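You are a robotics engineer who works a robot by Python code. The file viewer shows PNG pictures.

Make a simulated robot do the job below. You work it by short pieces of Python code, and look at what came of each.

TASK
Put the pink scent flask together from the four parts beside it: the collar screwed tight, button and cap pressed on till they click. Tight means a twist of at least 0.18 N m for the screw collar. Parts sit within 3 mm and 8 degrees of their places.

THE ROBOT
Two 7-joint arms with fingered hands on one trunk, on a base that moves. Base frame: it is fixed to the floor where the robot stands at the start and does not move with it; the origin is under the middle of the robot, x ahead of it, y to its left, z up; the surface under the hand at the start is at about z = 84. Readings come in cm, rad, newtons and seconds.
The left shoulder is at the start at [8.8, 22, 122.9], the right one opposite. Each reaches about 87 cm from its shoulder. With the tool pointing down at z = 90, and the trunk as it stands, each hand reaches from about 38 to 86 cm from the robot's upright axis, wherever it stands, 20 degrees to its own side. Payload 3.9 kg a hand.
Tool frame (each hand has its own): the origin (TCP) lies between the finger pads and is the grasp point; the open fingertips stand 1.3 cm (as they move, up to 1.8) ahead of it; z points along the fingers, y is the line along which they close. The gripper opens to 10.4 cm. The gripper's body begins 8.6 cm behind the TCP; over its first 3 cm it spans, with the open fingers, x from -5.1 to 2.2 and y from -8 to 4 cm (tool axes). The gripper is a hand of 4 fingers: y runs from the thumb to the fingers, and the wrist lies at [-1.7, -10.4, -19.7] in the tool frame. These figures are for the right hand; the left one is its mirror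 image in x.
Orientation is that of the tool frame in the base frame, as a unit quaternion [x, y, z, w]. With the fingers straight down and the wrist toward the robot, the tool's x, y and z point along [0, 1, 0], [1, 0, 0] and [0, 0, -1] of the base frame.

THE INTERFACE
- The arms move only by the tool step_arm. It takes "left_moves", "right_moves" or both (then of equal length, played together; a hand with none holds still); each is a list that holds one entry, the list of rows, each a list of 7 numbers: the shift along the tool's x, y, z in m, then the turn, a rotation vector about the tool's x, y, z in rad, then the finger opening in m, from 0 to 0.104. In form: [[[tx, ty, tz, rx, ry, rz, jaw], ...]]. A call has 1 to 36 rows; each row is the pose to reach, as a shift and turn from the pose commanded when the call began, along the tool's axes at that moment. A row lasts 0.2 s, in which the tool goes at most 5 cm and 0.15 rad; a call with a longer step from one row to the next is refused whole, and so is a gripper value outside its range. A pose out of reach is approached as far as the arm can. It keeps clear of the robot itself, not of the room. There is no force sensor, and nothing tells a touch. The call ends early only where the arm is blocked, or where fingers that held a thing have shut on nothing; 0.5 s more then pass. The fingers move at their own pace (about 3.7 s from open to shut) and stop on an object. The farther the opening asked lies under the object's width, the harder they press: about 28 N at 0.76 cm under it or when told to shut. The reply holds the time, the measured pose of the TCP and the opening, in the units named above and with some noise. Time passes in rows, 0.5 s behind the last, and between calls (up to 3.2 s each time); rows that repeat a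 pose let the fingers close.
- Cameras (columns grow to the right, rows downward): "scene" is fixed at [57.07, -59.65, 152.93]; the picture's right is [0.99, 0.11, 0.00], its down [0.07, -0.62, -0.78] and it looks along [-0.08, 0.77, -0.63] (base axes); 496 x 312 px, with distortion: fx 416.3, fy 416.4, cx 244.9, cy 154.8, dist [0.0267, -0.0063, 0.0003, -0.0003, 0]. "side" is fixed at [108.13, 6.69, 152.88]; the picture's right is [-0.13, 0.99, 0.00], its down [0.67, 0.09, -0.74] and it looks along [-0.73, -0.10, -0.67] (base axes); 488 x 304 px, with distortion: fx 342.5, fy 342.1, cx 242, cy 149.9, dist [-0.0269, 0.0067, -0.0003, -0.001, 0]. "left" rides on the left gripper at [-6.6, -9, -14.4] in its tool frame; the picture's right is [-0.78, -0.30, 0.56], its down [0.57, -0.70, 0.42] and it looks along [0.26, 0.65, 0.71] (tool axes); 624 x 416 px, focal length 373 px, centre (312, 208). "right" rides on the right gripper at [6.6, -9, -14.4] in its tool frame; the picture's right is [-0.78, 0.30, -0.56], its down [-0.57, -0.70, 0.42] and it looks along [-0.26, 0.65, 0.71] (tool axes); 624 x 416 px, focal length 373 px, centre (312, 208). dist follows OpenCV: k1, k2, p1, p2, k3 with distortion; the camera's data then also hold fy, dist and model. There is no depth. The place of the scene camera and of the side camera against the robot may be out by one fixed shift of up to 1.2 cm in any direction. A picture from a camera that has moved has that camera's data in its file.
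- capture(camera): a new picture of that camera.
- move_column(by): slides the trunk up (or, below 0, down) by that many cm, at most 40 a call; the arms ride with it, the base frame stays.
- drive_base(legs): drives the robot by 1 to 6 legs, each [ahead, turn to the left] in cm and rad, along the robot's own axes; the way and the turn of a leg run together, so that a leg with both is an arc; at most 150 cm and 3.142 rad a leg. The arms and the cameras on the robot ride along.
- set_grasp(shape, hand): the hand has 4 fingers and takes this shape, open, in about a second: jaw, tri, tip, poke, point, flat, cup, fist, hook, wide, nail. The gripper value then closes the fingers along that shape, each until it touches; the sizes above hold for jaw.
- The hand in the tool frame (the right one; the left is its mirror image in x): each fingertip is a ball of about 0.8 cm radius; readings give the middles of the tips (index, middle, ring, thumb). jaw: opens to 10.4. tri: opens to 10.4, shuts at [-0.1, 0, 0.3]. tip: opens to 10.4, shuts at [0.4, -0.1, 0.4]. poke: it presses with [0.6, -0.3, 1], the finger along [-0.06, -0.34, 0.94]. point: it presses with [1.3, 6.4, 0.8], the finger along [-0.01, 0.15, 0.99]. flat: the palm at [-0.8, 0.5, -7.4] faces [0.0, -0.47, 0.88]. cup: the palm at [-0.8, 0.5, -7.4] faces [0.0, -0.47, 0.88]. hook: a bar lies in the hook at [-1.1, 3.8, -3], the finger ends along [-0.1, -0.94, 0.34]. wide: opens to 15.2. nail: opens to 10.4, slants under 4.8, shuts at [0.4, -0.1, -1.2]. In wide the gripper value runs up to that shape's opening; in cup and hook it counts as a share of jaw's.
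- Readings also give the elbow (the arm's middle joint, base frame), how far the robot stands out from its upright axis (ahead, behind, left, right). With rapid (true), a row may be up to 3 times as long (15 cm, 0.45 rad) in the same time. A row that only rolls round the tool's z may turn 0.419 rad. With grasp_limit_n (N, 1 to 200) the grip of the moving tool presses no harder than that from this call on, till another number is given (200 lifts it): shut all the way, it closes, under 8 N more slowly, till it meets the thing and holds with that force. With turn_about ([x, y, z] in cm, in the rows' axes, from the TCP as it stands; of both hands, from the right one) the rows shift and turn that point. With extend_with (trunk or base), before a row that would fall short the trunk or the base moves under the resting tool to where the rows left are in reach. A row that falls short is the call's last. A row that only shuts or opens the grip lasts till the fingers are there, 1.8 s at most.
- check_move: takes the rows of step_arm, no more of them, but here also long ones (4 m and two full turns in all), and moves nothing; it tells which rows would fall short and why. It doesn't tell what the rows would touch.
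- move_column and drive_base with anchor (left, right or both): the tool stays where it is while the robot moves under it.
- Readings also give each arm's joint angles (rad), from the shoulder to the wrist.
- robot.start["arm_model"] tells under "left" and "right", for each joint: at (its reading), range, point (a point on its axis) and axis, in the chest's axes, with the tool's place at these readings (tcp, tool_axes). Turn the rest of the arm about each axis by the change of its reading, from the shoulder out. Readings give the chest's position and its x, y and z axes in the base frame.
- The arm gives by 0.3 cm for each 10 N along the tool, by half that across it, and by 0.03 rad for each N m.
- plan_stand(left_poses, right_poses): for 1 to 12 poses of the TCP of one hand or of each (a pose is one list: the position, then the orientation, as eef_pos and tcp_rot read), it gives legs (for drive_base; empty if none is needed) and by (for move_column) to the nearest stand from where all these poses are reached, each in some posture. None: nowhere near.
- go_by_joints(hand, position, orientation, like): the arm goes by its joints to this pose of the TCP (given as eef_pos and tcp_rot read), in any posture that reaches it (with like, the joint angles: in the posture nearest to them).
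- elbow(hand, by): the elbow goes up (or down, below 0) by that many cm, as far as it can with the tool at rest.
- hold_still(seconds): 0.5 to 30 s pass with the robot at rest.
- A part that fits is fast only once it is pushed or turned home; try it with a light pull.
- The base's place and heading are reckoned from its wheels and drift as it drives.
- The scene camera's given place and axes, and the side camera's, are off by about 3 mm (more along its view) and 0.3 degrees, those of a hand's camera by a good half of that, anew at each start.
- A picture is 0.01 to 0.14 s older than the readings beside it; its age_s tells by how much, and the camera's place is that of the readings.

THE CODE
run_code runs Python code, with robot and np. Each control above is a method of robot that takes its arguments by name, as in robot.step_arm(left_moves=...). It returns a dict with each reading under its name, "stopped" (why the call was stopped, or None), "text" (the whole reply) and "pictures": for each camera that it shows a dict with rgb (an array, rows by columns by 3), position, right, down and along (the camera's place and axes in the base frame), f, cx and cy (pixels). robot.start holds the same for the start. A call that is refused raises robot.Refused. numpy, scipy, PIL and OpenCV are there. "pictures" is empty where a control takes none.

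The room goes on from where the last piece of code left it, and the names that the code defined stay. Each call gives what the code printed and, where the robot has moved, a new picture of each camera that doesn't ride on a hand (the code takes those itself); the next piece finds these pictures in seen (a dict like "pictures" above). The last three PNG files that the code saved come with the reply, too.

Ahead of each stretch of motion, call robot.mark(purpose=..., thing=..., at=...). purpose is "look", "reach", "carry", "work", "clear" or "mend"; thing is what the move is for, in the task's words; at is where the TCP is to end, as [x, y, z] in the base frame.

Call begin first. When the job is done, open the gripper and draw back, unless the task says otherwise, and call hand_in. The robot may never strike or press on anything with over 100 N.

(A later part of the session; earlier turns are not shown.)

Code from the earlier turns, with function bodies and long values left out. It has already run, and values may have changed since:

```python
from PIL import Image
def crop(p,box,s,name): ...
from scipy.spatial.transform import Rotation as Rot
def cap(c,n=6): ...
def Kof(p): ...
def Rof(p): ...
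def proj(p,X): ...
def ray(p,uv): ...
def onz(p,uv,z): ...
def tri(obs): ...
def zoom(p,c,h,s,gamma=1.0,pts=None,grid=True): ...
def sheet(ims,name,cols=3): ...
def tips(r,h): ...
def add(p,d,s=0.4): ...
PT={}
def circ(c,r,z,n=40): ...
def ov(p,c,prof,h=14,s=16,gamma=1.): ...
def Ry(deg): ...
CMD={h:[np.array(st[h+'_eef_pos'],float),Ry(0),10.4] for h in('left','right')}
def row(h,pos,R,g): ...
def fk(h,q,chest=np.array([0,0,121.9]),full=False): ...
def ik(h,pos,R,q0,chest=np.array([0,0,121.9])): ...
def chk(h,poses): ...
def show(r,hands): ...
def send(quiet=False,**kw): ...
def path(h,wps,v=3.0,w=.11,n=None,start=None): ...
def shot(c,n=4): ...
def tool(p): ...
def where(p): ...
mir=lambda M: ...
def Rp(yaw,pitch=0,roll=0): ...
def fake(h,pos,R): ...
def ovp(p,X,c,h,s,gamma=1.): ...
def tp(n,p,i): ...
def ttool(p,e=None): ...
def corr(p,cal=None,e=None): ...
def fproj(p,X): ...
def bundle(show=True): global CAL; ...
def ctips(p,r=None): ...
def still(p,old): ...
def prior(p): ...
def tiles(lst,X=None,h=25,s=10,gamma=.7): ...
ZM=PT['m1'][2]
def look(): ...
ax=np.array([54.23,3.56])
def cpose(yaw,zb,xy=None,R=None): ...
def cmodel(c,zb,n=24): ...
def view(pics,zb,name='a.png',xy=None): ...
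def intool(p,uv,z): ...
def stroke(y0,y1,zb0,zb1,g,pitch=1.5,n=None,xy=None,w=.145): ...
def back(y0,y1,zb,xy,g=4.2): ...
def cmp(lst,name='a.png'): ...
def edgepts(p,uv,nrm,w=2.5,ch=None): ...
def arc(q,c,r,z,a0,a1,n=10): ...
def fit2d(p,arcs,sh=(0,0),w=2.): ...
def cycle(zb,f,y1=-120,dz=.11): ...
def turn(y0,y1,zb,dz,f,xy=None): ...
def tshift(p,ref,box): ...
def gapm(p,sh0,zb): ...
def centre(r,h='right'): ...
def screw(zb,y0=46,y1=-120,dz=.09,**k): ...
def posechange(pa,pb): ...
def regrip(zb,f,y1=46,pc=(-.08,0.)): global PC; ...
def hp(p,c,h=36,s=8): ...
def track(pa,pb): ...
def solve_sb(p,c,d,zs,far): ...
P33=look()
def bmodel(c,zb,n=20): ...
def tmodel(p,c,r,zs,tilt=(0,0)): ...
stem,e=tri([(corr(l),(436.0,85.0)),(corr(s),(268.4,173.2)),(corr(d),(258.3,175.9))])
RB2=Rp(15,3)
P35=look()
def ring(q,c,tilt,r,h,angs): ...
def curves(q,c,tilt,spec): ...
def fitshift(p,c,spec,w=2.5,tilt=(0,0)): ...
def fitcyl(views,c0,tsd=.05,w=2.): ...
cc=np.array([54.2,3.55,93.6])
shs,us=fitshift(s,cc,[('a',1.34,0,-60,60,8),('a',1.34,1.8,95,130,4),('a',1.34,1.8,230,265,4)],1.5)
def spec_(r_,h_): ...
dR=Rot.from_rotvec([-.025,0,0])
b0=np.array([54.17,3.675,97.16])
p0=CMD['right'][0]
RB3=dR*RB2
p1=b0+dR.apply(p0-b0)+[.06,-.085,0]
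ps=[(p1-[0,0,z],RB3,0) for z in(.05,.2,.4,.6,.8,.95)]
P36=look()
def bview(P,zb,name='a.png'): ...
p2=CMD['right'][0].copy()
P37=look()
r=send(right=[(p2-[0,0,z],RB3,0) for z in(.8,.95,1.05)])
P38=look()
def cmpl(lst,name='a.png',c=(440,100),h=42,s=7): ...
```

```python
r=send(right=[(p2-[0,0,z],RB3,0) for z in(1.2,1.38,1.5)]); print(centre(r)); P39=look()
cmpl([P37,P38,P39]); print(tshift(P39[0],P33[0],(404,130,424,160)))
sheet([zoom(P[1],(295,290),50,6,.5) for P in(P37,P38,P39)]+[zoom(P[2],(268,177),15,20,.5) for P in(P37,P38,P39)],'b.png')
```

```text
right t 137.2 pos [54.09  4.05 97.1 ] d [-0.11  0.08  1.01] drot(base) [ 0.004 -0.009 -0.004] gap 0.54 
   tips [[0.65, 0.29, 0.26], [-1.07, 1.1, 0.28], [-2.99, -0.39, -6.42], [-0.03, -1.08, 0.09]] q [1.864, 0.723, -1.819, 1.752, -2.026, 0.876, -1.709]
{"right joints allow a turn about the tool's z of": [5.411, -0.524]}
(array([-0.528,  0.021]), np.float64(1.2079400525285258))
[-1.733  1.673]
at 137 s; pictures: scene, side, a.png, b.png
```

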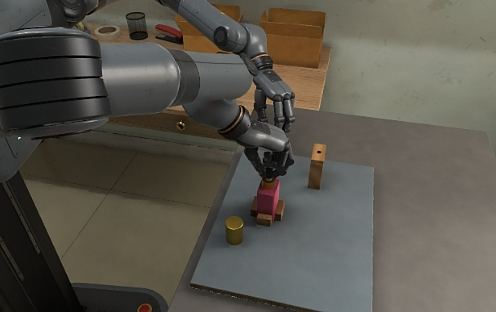

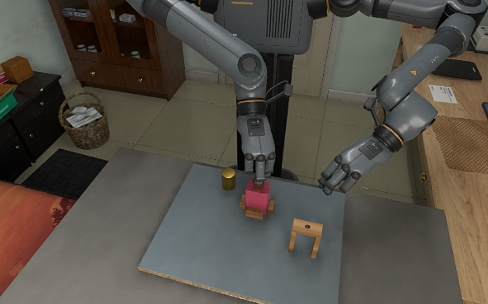

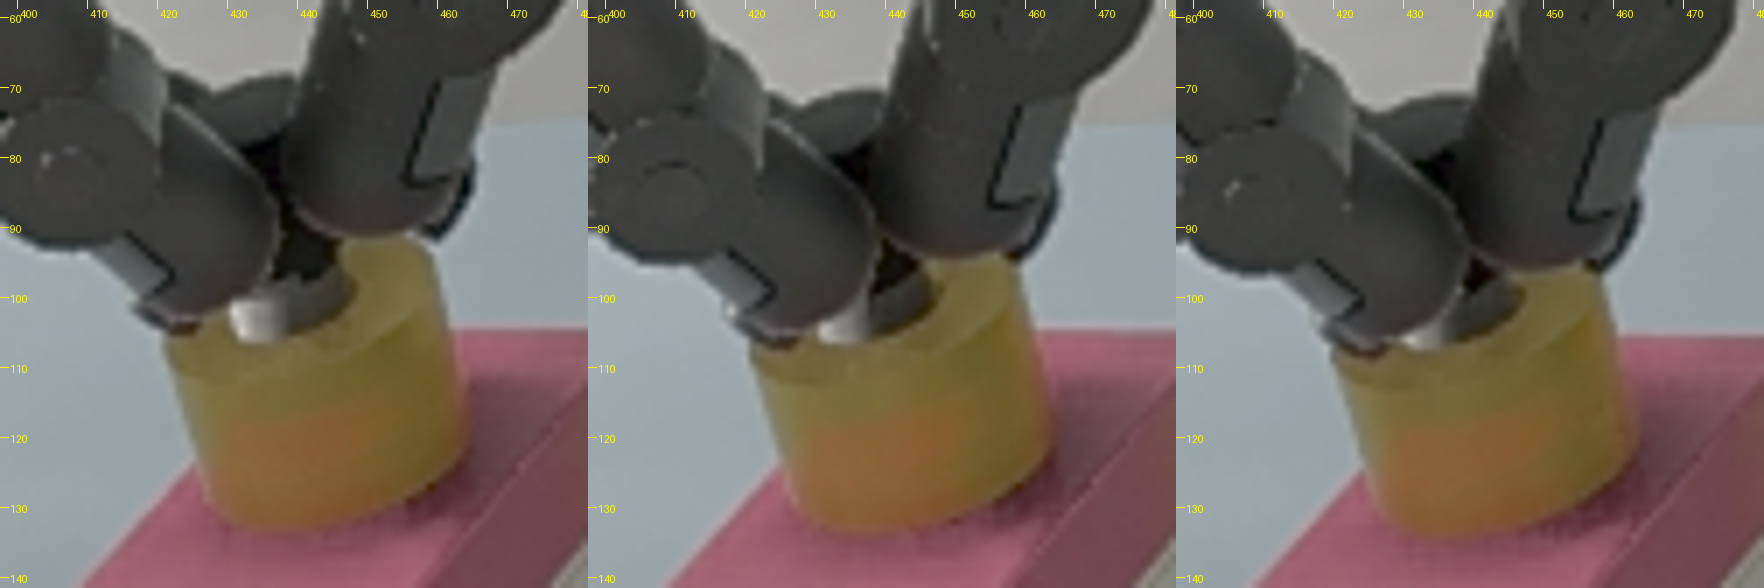

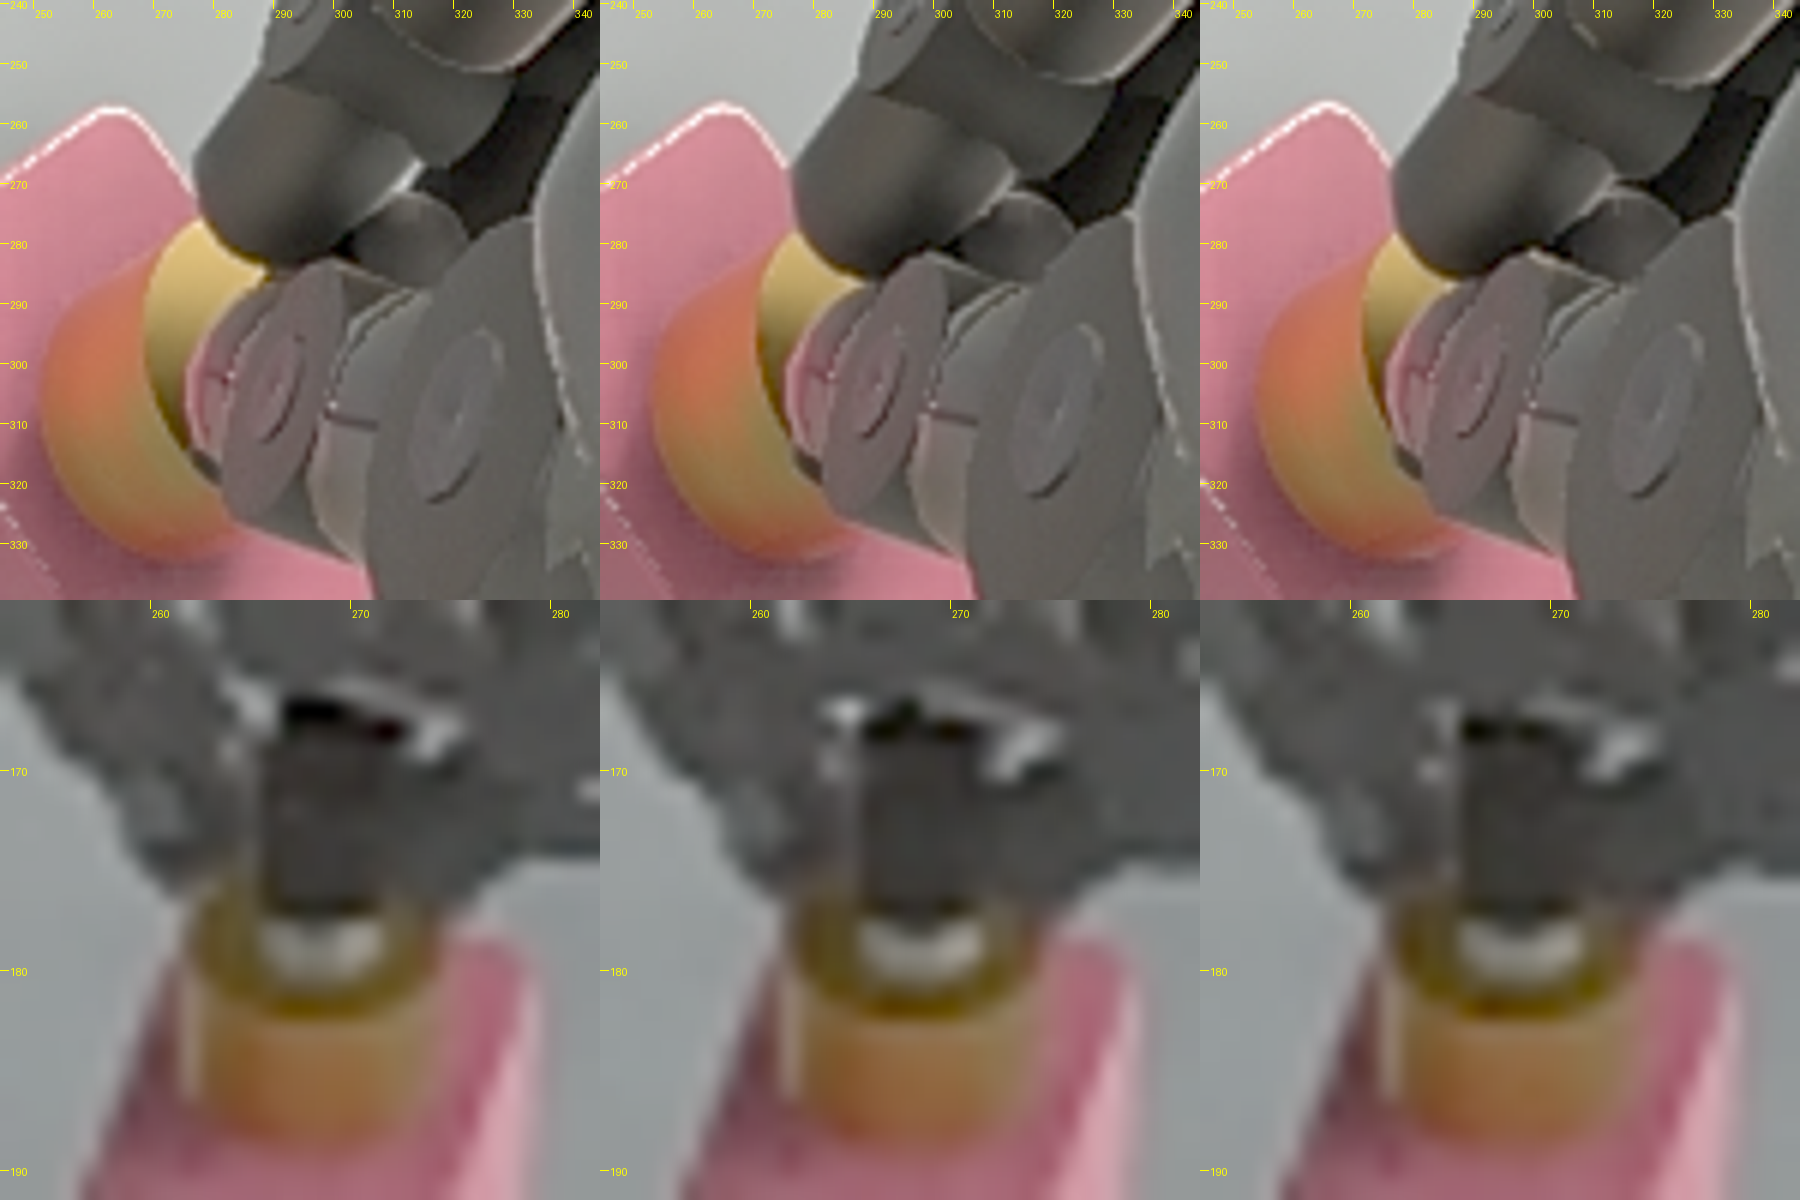

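```python
r=send(right=[(p2-[0,0,z],RB3,0) for z in(1.1,.6,.25,0.)]); print(centre(r)); P40=look()
cmpl([P36,P39,P40]); print(tshift(P40[0],P33[0],(404,130,424,160)))
sheet([zoom(p[0],(462,150),90,3,gamma=.7) for p in(P36,P39,P40)]+[zoom(P[2],(268,177),15,18,.5) for P in(P36,P39,P40)],'b.png')
```

```text
right t 138.5 pos [54.08  4.14 97.5 ] d [-0.12  0.17 -0.09] drot(base) [ 0.001 -0.002 -0.006] gap 0.55 
   tips [[0.74, 0.49, 0.29], [-1.08, 1.17, 0.21], [-2.99, -0.39, -6.42], [0.04, -0.98, 0.25]] q [1.871, 0.733, -1.813, 1.758, -2.004, 0.881, -1.728]
{"right joints allow a turn about the tool's z of": [5.411, -0.524]}
(array([-0.426,  0.144]), np.float64(1.216702134284441))
[-0.443 -0.754]
at 138 s; pictures: scene, side, a.png, b.png
```

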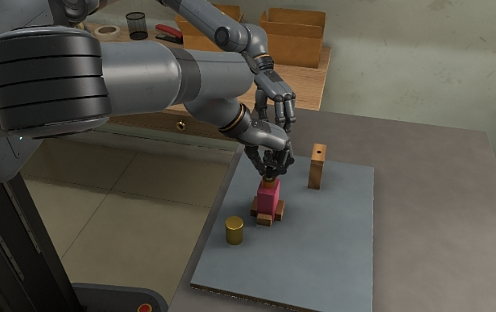

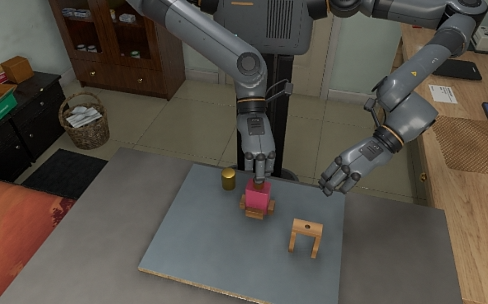

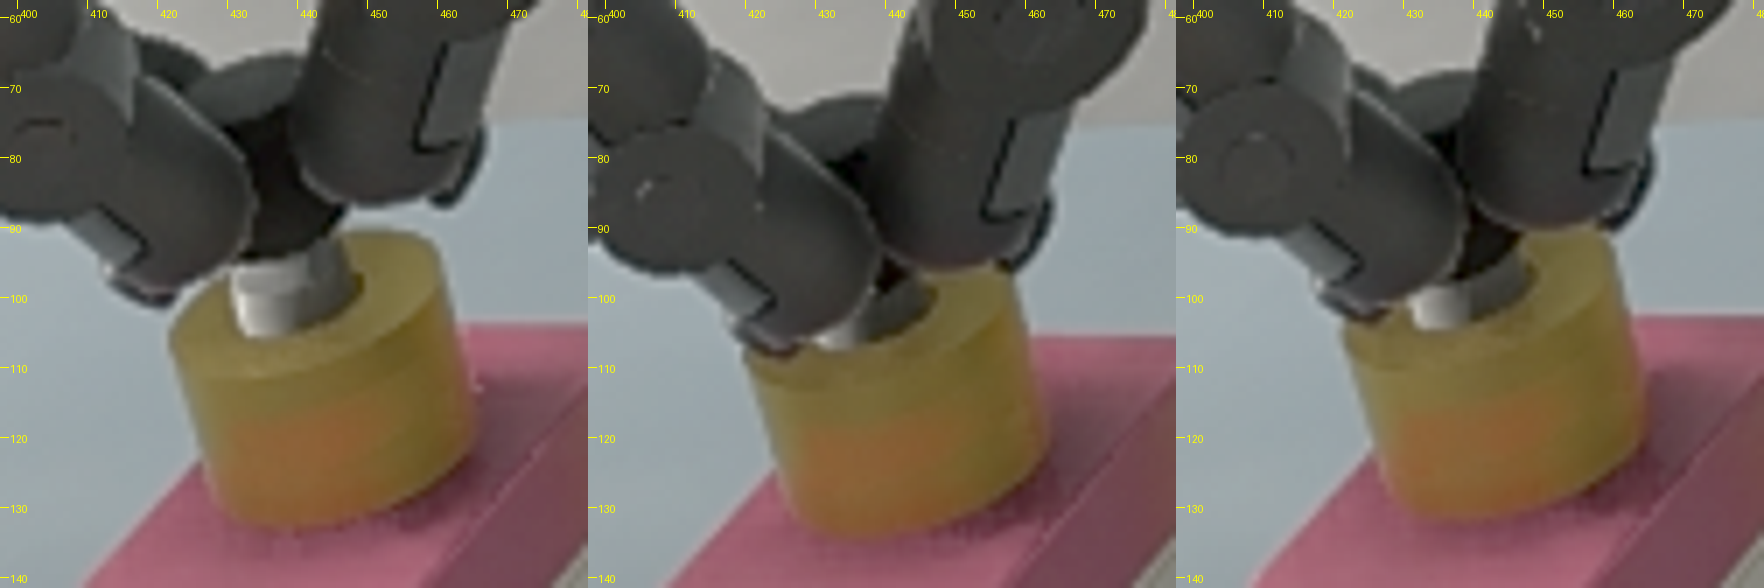

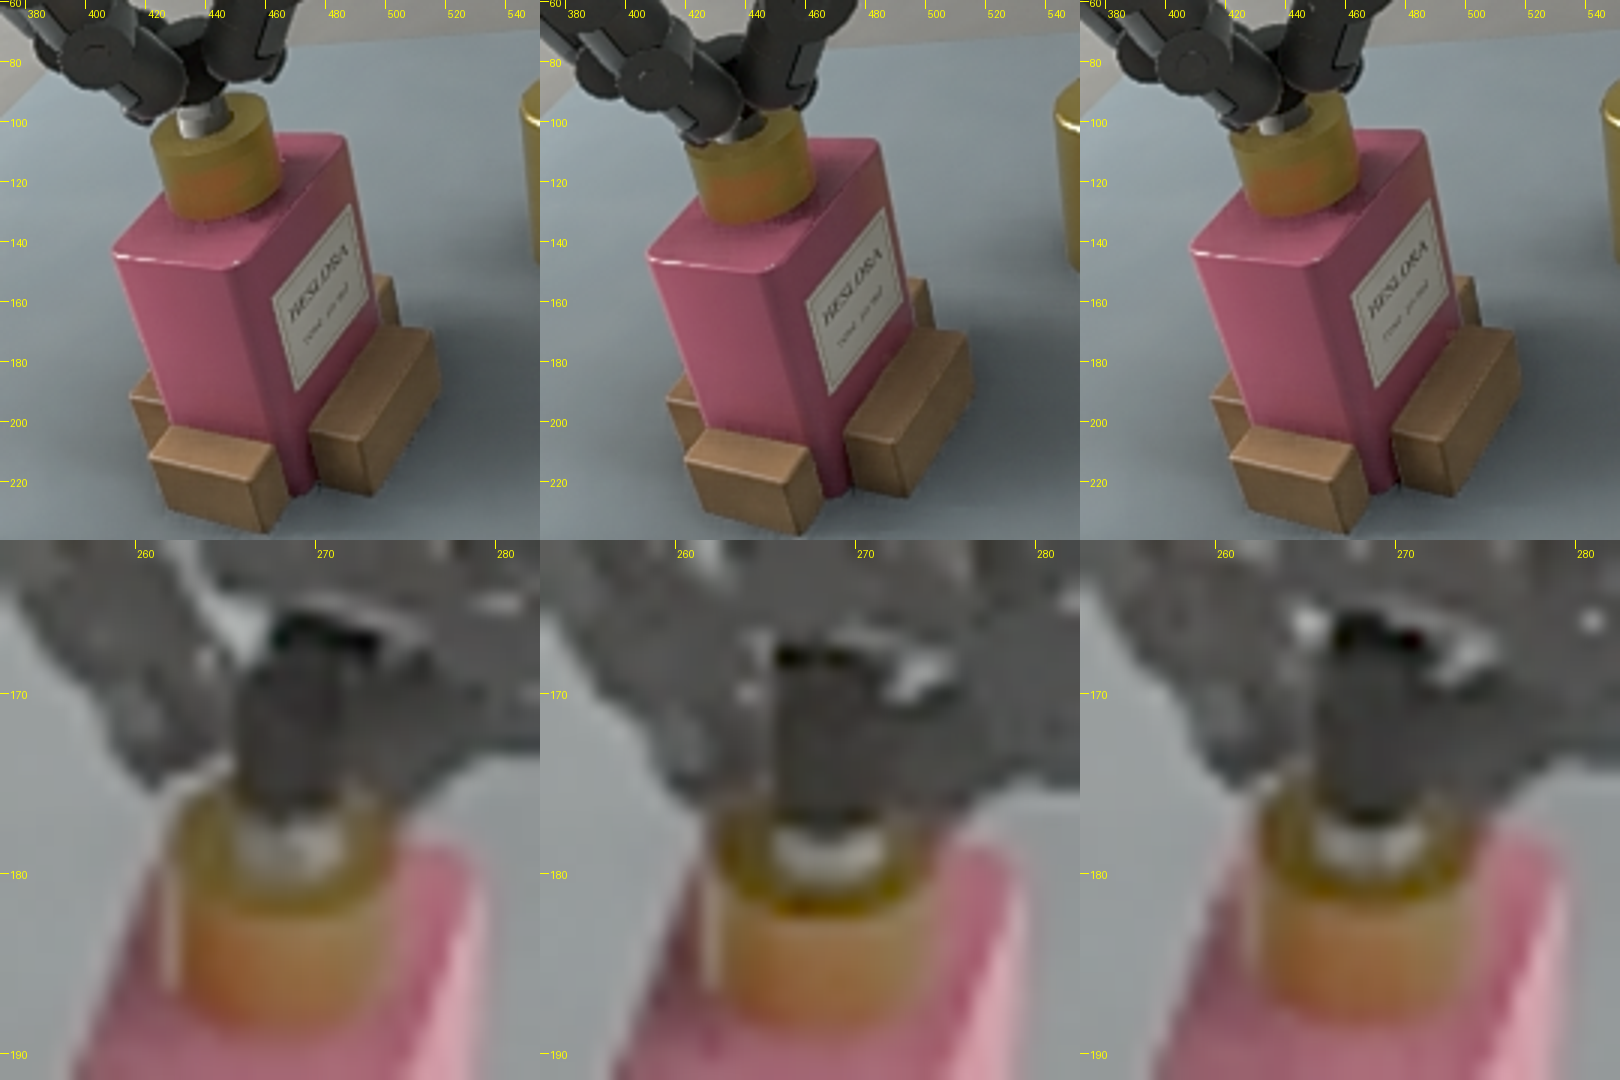

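```python
ca=PT['cap'].copy(); RK=Rp(-8,1.); PK=np.array([-.1,.08,.36])
gk=np.array([ca[0],ca[1],89.0])-RK.apply(PK)
p3_=p2-[0,0,.22]; s0=(p3_,RB3,2.6)
ps=[(p3_,RB3,0),s0]+path('right',[(p3_+[0,-.3,2.4],RB3,3.6),(p3_+[-4,-6,2.2],Rp(2,2),5.0),(gk+[0,-.2,6],RK,5.2),(gk,RK,5.2)],start=s0,n=15)
a=robot.check_move(right_moves=[[row('right',*p) for p in ps]]); assert 'every row' in a['text'],a['text']
robot.mark(purpose='reach',thing='cap',at=[float(v) for v in gk])
r=send(right=ps); P41=look(); l,rr,s,d=P41
def kmodel(c,zb,n=24): return np.vstack([circ(c,1.77,zb,n),circ(c,1.75,zb+4.82,n)])
XX=np.vstack([ctips(rr),kmodel(ca,ZM)]); c=ca-[0,0,2]
sheet([ovp(rr,XX,c,75,5,.6),ovp(l,XX,c,62,6,.7),ovp(s,XX,c,25,12,.7),ovp(d,XX,c,25,12,.7)],'a.png',2)
XX=np.vstack([cmodel(cc,93.6),bmodel(stem,96.05)]); c=np.r_[ax,95.5]
sheet([ovp(l,XX,c,40,8,.7),ovp(s,XX,c,20,14,.7),ovp(d,XX,c,20,14,.7)],'b.png')
Image.fromarray(rr['rgb']).resize((1248,832),Image.BICUBIC).save('c.png')
```

```text
right t 143.1 pos [47.88 -4.36 89.46] d [-0.09  0.12  0.1 ] drot(base) [ 0.001  0.    -0.002] gap 5.07 
   tips [[0.97, 3.31, 0.34], [-1.08, 3.3, 0.45], [-2.99, -0.64, -5.39], [0.03, -3.6, 0.38]] q [1.766, 0.768, -1.918, 1.988, -2.229, 1.127, -1.145]
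{"right joints allow a turn about the tool's z of": [5.061, -2.793]}
at 143 s; pictures: scene, side, a.png, b.png, c.png
```

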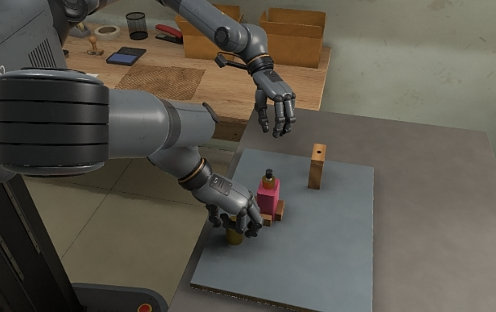

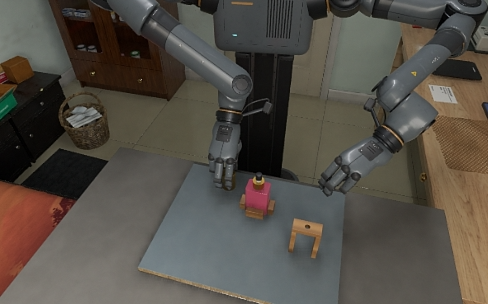

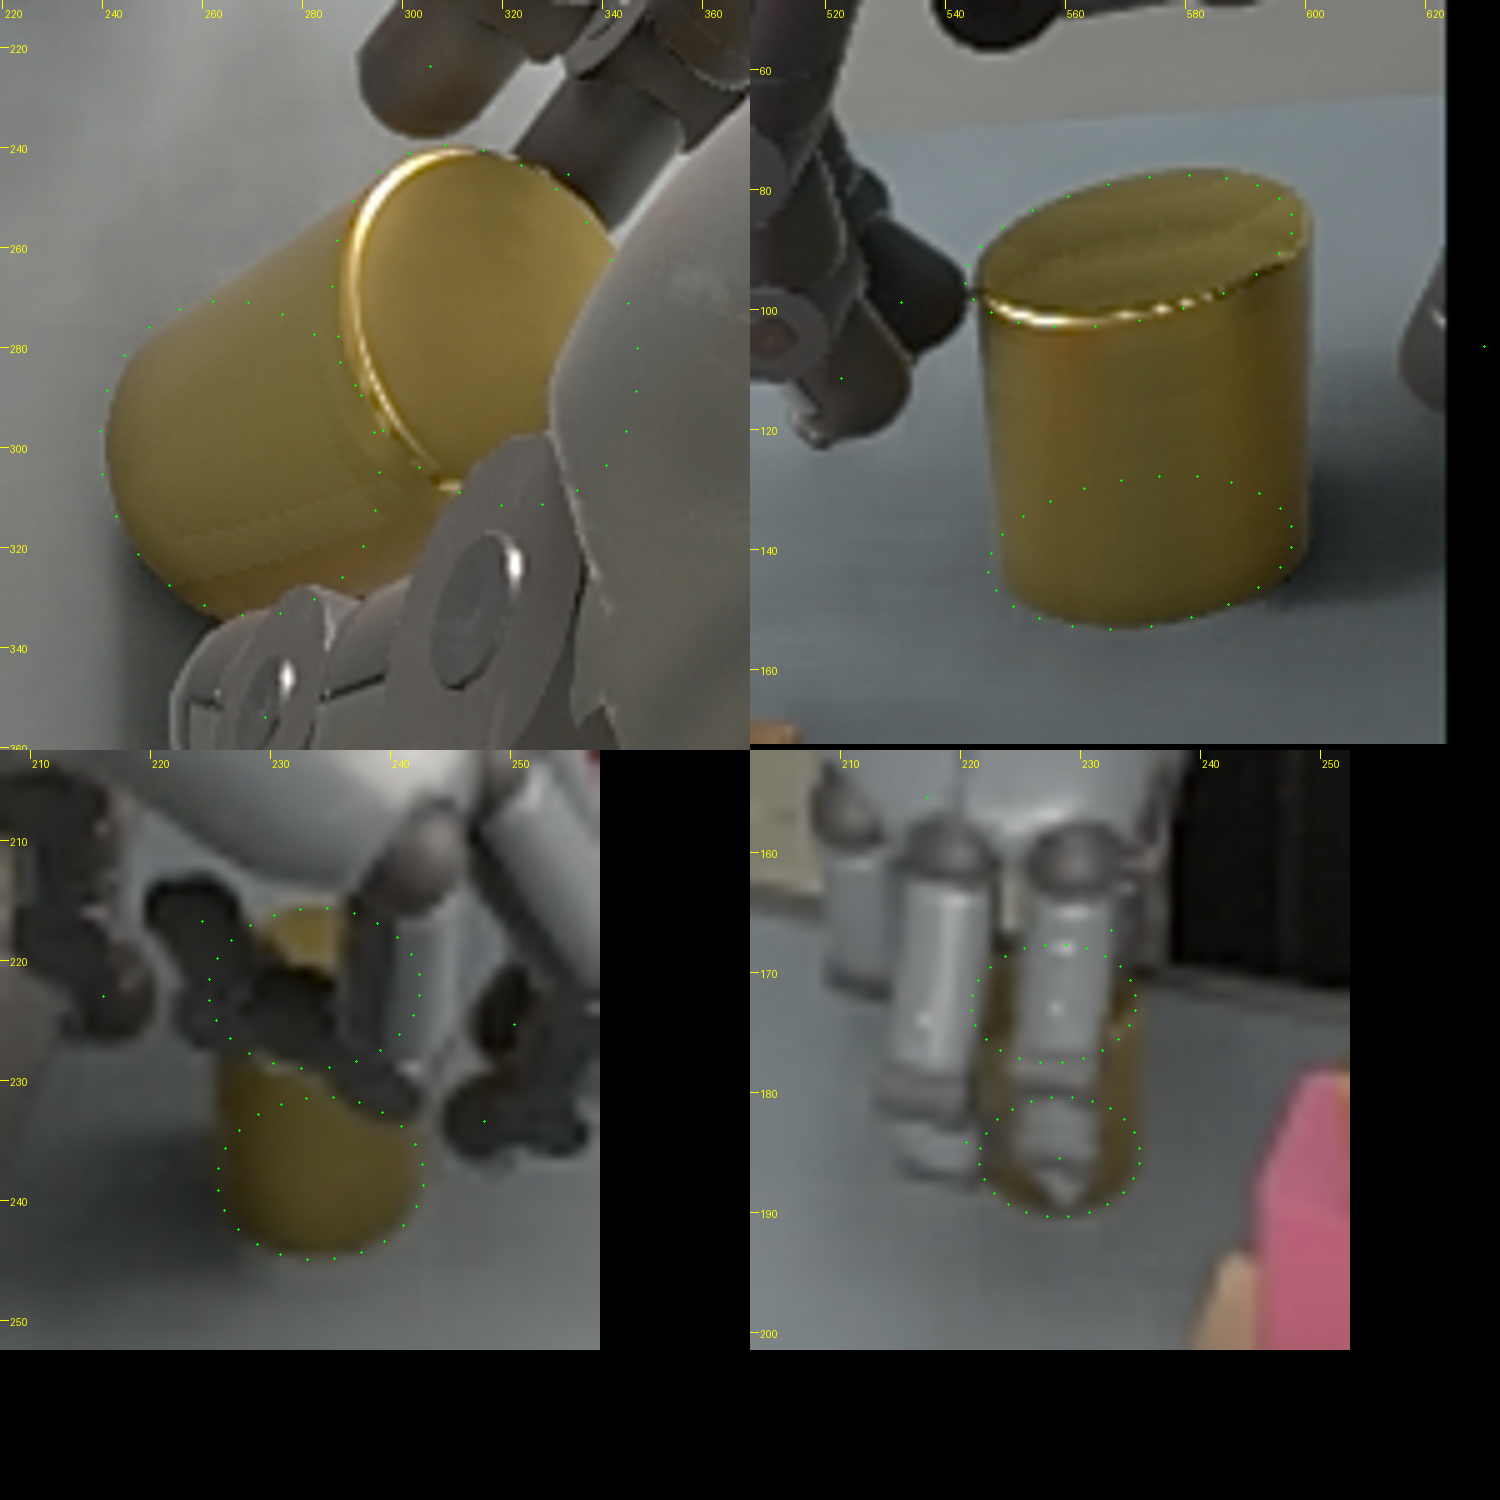

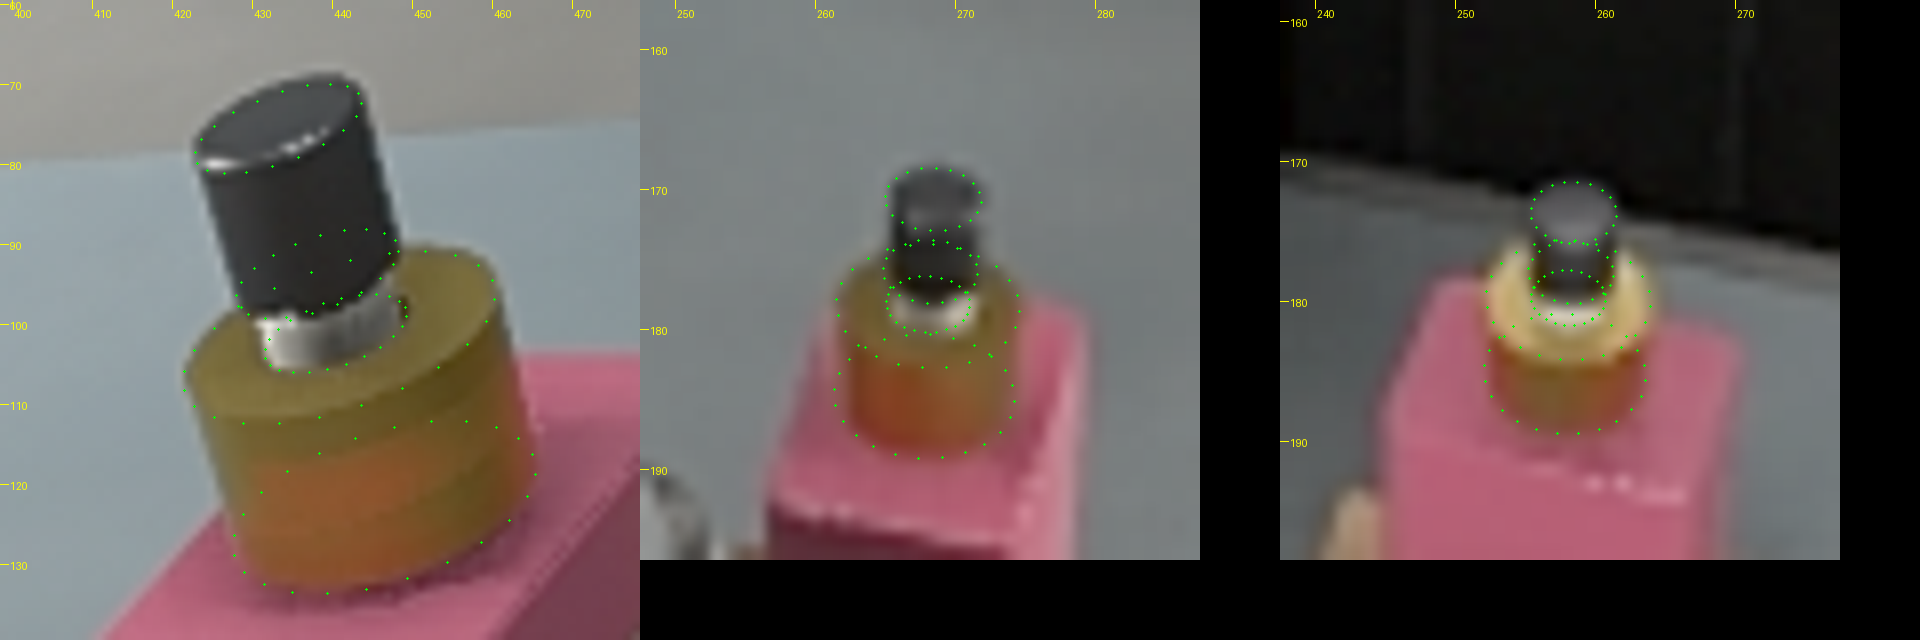

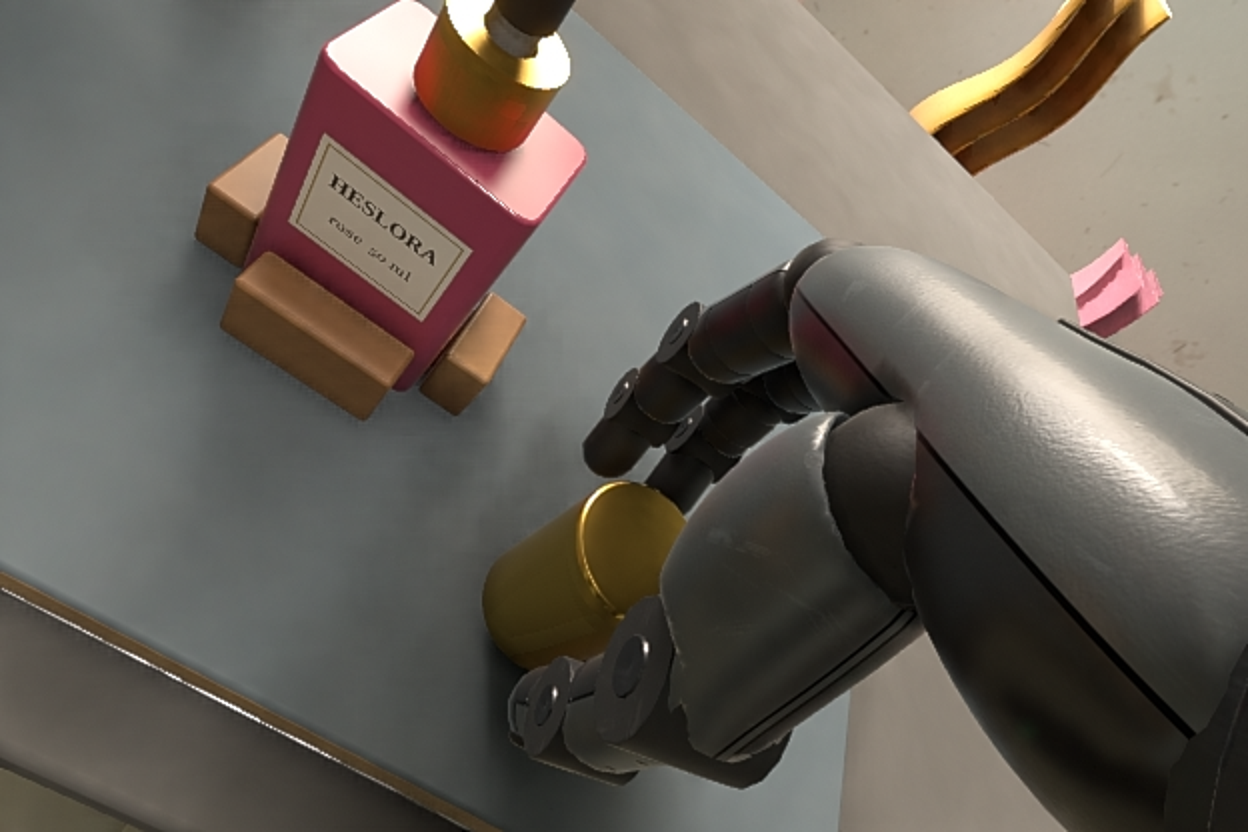

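```python
a,Rt=ttool(P41[1]); b=Rt.inv().apply(np.array([ca[0]-.03,ca[1],89.0])-a); print(b)
gk2=gk+RK.apply([np.clip(b[0]+.1,-.25,.25),np.clip(b[1]-.05,-.25,.25),0])
r=send(right=[(gk2,RK,4.5),(gk2,RK,4.0),(gk2,RK,3.6),(gk2,RK,0)],grasp_limit_n=15); c,rad=centre(r); print(c,rad)
assert 2.1<rad<2.7
PK=np.array([c[0],c[1],.36]); RK2=Rp(8,1.)
t=np.array([cc[0],cc[1],96.7+3.45])-RK2.apply(PK)
robot.mark(purpose='carry',thing='cap',at=[float(t[0]),float(t[1]),97.3])
ps=path('right',[(gk2+[.2,.3,8],Rp(-5,1),0),(t+[-3,-4,1.9],Rp(3,1),0),(t+[0,0,1.8],RK2,0),(t,RK2,0)],n=16)
a=robot.check_move(right_moves=[[row('right',*p) for p in ps]]); assert 'every row' in a['text'],a['text']
r=send(right=ps); print(centre(r)); P42=look(); l,rr,s,d=P42
XX=np.vstack([ctips(rr),kmodel(cc,96.7),cmodel(cc,93.6)]); c=np.r_[cc[:2],97.5]
sheet([ovp(rr,XX,c,75,5,.6),ovp(l,XX,c,75,5,.7),ovp(s,XX,c,25,12,.7),ovp(d,XX,c,25,12,.7)],'a.png',2)
```

```text
[-0.105  0.135  0.493]
right t 145.6 pos [47.89 -4.36 89.46] d [-0.16  0.14  0.1 ] drot(base) [ 0.001  0.    -0.002] gap 3.0 
   tips [[0.94, 2.31, 0.4], [-1.01, 2.33, 0.39], [-3.01, -0.69, -5.95], [0.05, -2.21, 0.28]] q [1.766, 0.77, -1.918, 1.988, -2.229, 1.127, -1.145]
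{"right joints allow a turn about the tool's z of": [5.061, -2.793]}
[-0.057  0.159] 2.3711461474419853
right t 149.2 pos [ 54.05   3.67 100.59] d [0.02 0.09 0.08] drot(base) [ 0.007 -0.002 -0.002] gap 2.99 
   tips [[0.82, 2.25, 0.31], [-1.01, 2.33, 0.39], [-2.99, -0.39, -6.4], [0.05, -2.21, 0.28]] q [1.904, 0.764, -1.775, 1.756, -1.904, 0.967, -1.702]
{"right joints allow a turn about the tool's z of": [5.76, -0.698]}
(array([-0.19 ,  0.128]), np.float64(2.350059031343675))
at 149 s; pictures: scene, side, a.png
```

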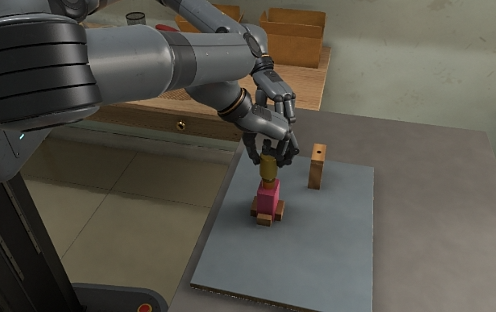

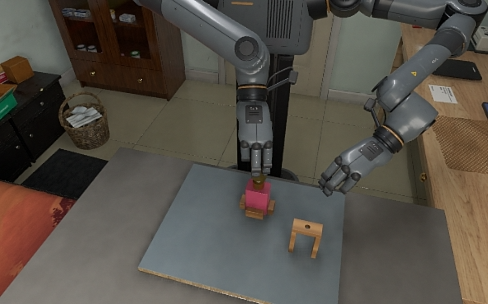

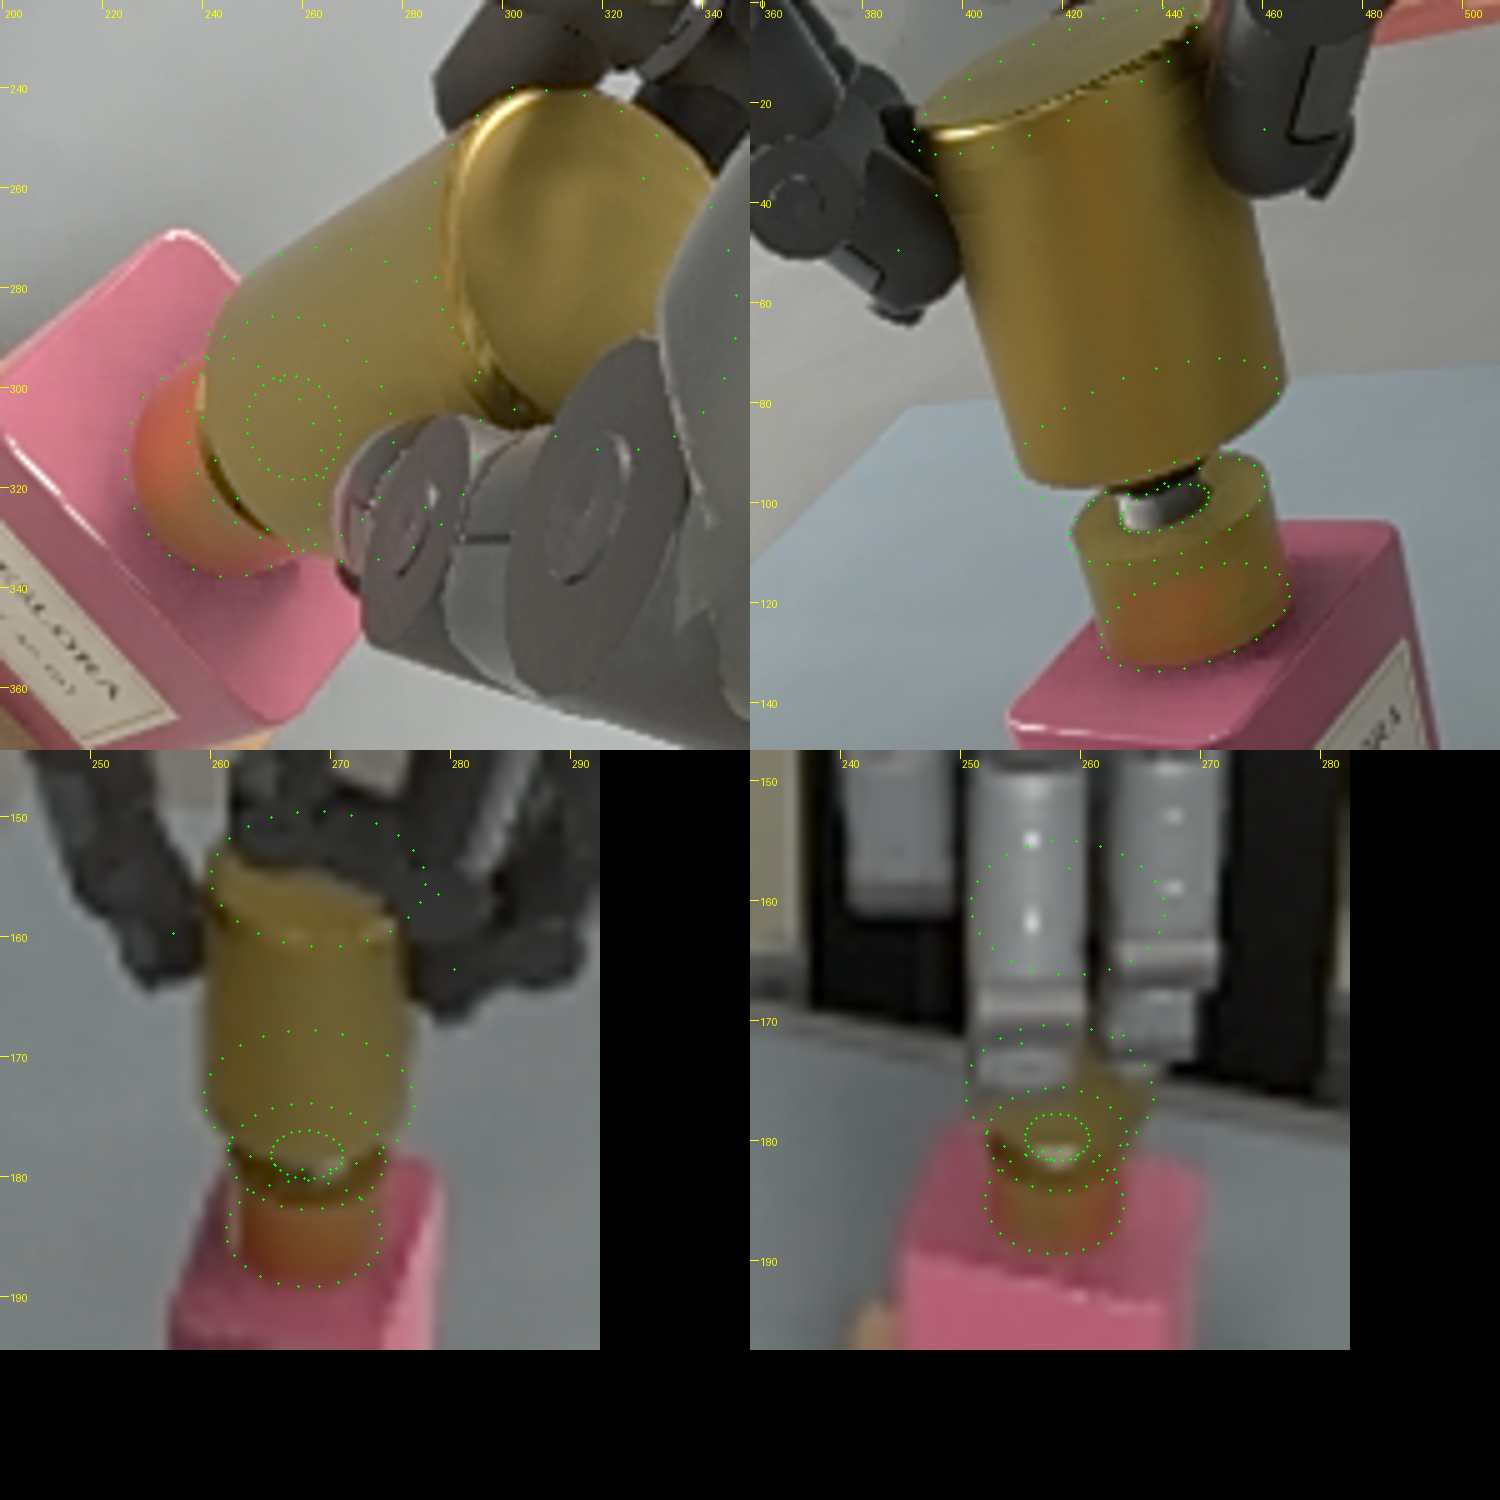

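```python
shl,ul=fitshift(l,cc,[('a',1.34,0,-60,60,12),('a',1.34,1.8,95,130,5),('a',1.34,1.8,240,265,4),('s',1.34,-1,.9,1.7,4),('s',1.34,1,.3,1.7,5)])
shr,ur=fitshift(rr,cc,[('a',1.34,0,-80,80,18),('s',1.34,-1,.1,.9,4)])
print(shl,shr)
rk=1.77
x,U=fitcyl([(l,shl,[('a',rk,0,-85,85,18),('s',rk,-1,.2,2.2,8),('s',rk,1,.2,2.2,8)]),(rr,shr,[('a',rk,0,-85,55,16),('s',rk,-1,.3,4.,14)]),(s,shs,[('s',rk,-1,.2,2.,4),('s',rk,1,.2,1.6,4)])],np.r_[cc[:2],96.75],tsd=.05)
print(x[:2]-cc[:2]); xk=x
sheet([zoom(rr,(275,290),60,6,.6,pts=np.vstack([ur,U[1]])),zoom(l,(435,78),60,6,.6,pts=np.vstack([ul,U[0]]))],'a.png',2)
```

```text
[ 0.627 -1.112] [ 1.628 -0.28 ]
fit [54.093  3.627 96.819  0.001 -0.011] sd [0.014 0.01  0.016 0.016 0.007] rms 0.2264355730414372
[-0.107  0.077]
at 149 s; pictures: a.png
```

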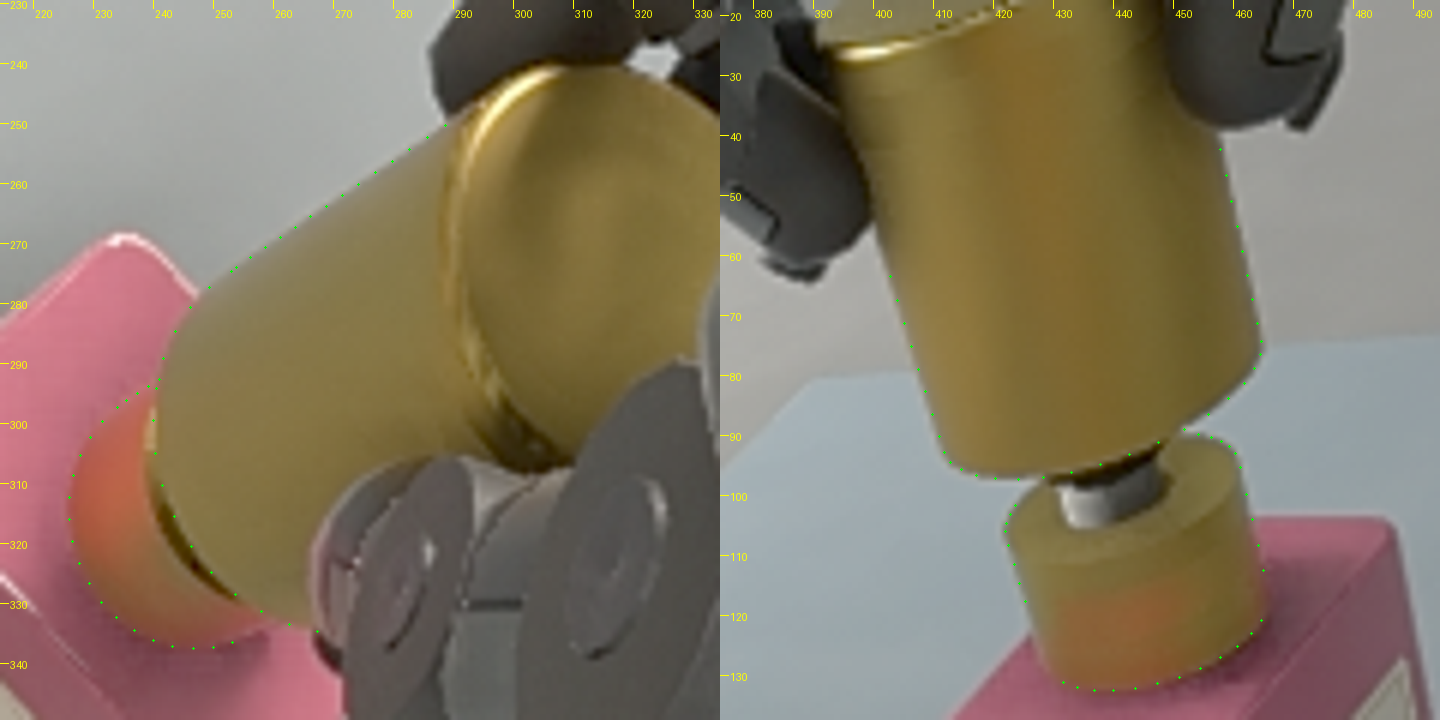

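```python
k0=CMD['right'][0]+[.105,-.075,0]
r=send(right=path('right',[(k0-[0,0,.8],RK2,0),(k0-[0,0,3.1],RK2,0)],n=8),grasp_limit_n=24); print(centre(r)); P43=look()
def kview(P,zb,name='a.png'):
    l,rr,s,d=P; XX=kmodel(cc,zb); c=np.r_[cc[:2],95.5]
    sheet([ovp(rr,XX,c,75,5,.6),ovp(l,XX,c,62,6,.7),ovp(s,XX,c,22,10,.7),ovp(d,XX,c,22,10,.7)],name,2)
kview(P43,93.72); print(tshift(P43[0],P41[0],(404,136,420,160)))
```

```text
right t 151.4 pos [54.03  3.48 97.52] d [-0.1  -0.03  0.11] drot(base) [ 0.006 -0.003 -0.002] gap 2.62 
   tips [[0.93, 2.17, 0.42], [-1.01, 2.33, 0.39], [-2.99, -0.39, -6.4], [-0.01, -2.09, 0.32]] q [1.861, 0.728, -1.799, 1.742, -1.974, 0.942, -1.649]
{"right joints allow a turn about the tool's z of": [5.411, -0.698]}
(array([-0.21 ,  0.188]), np.float64(2.2866264059354307))
[ 0.208 -0.19 ]
at 151 s; pictures: scene, side, a.png
```

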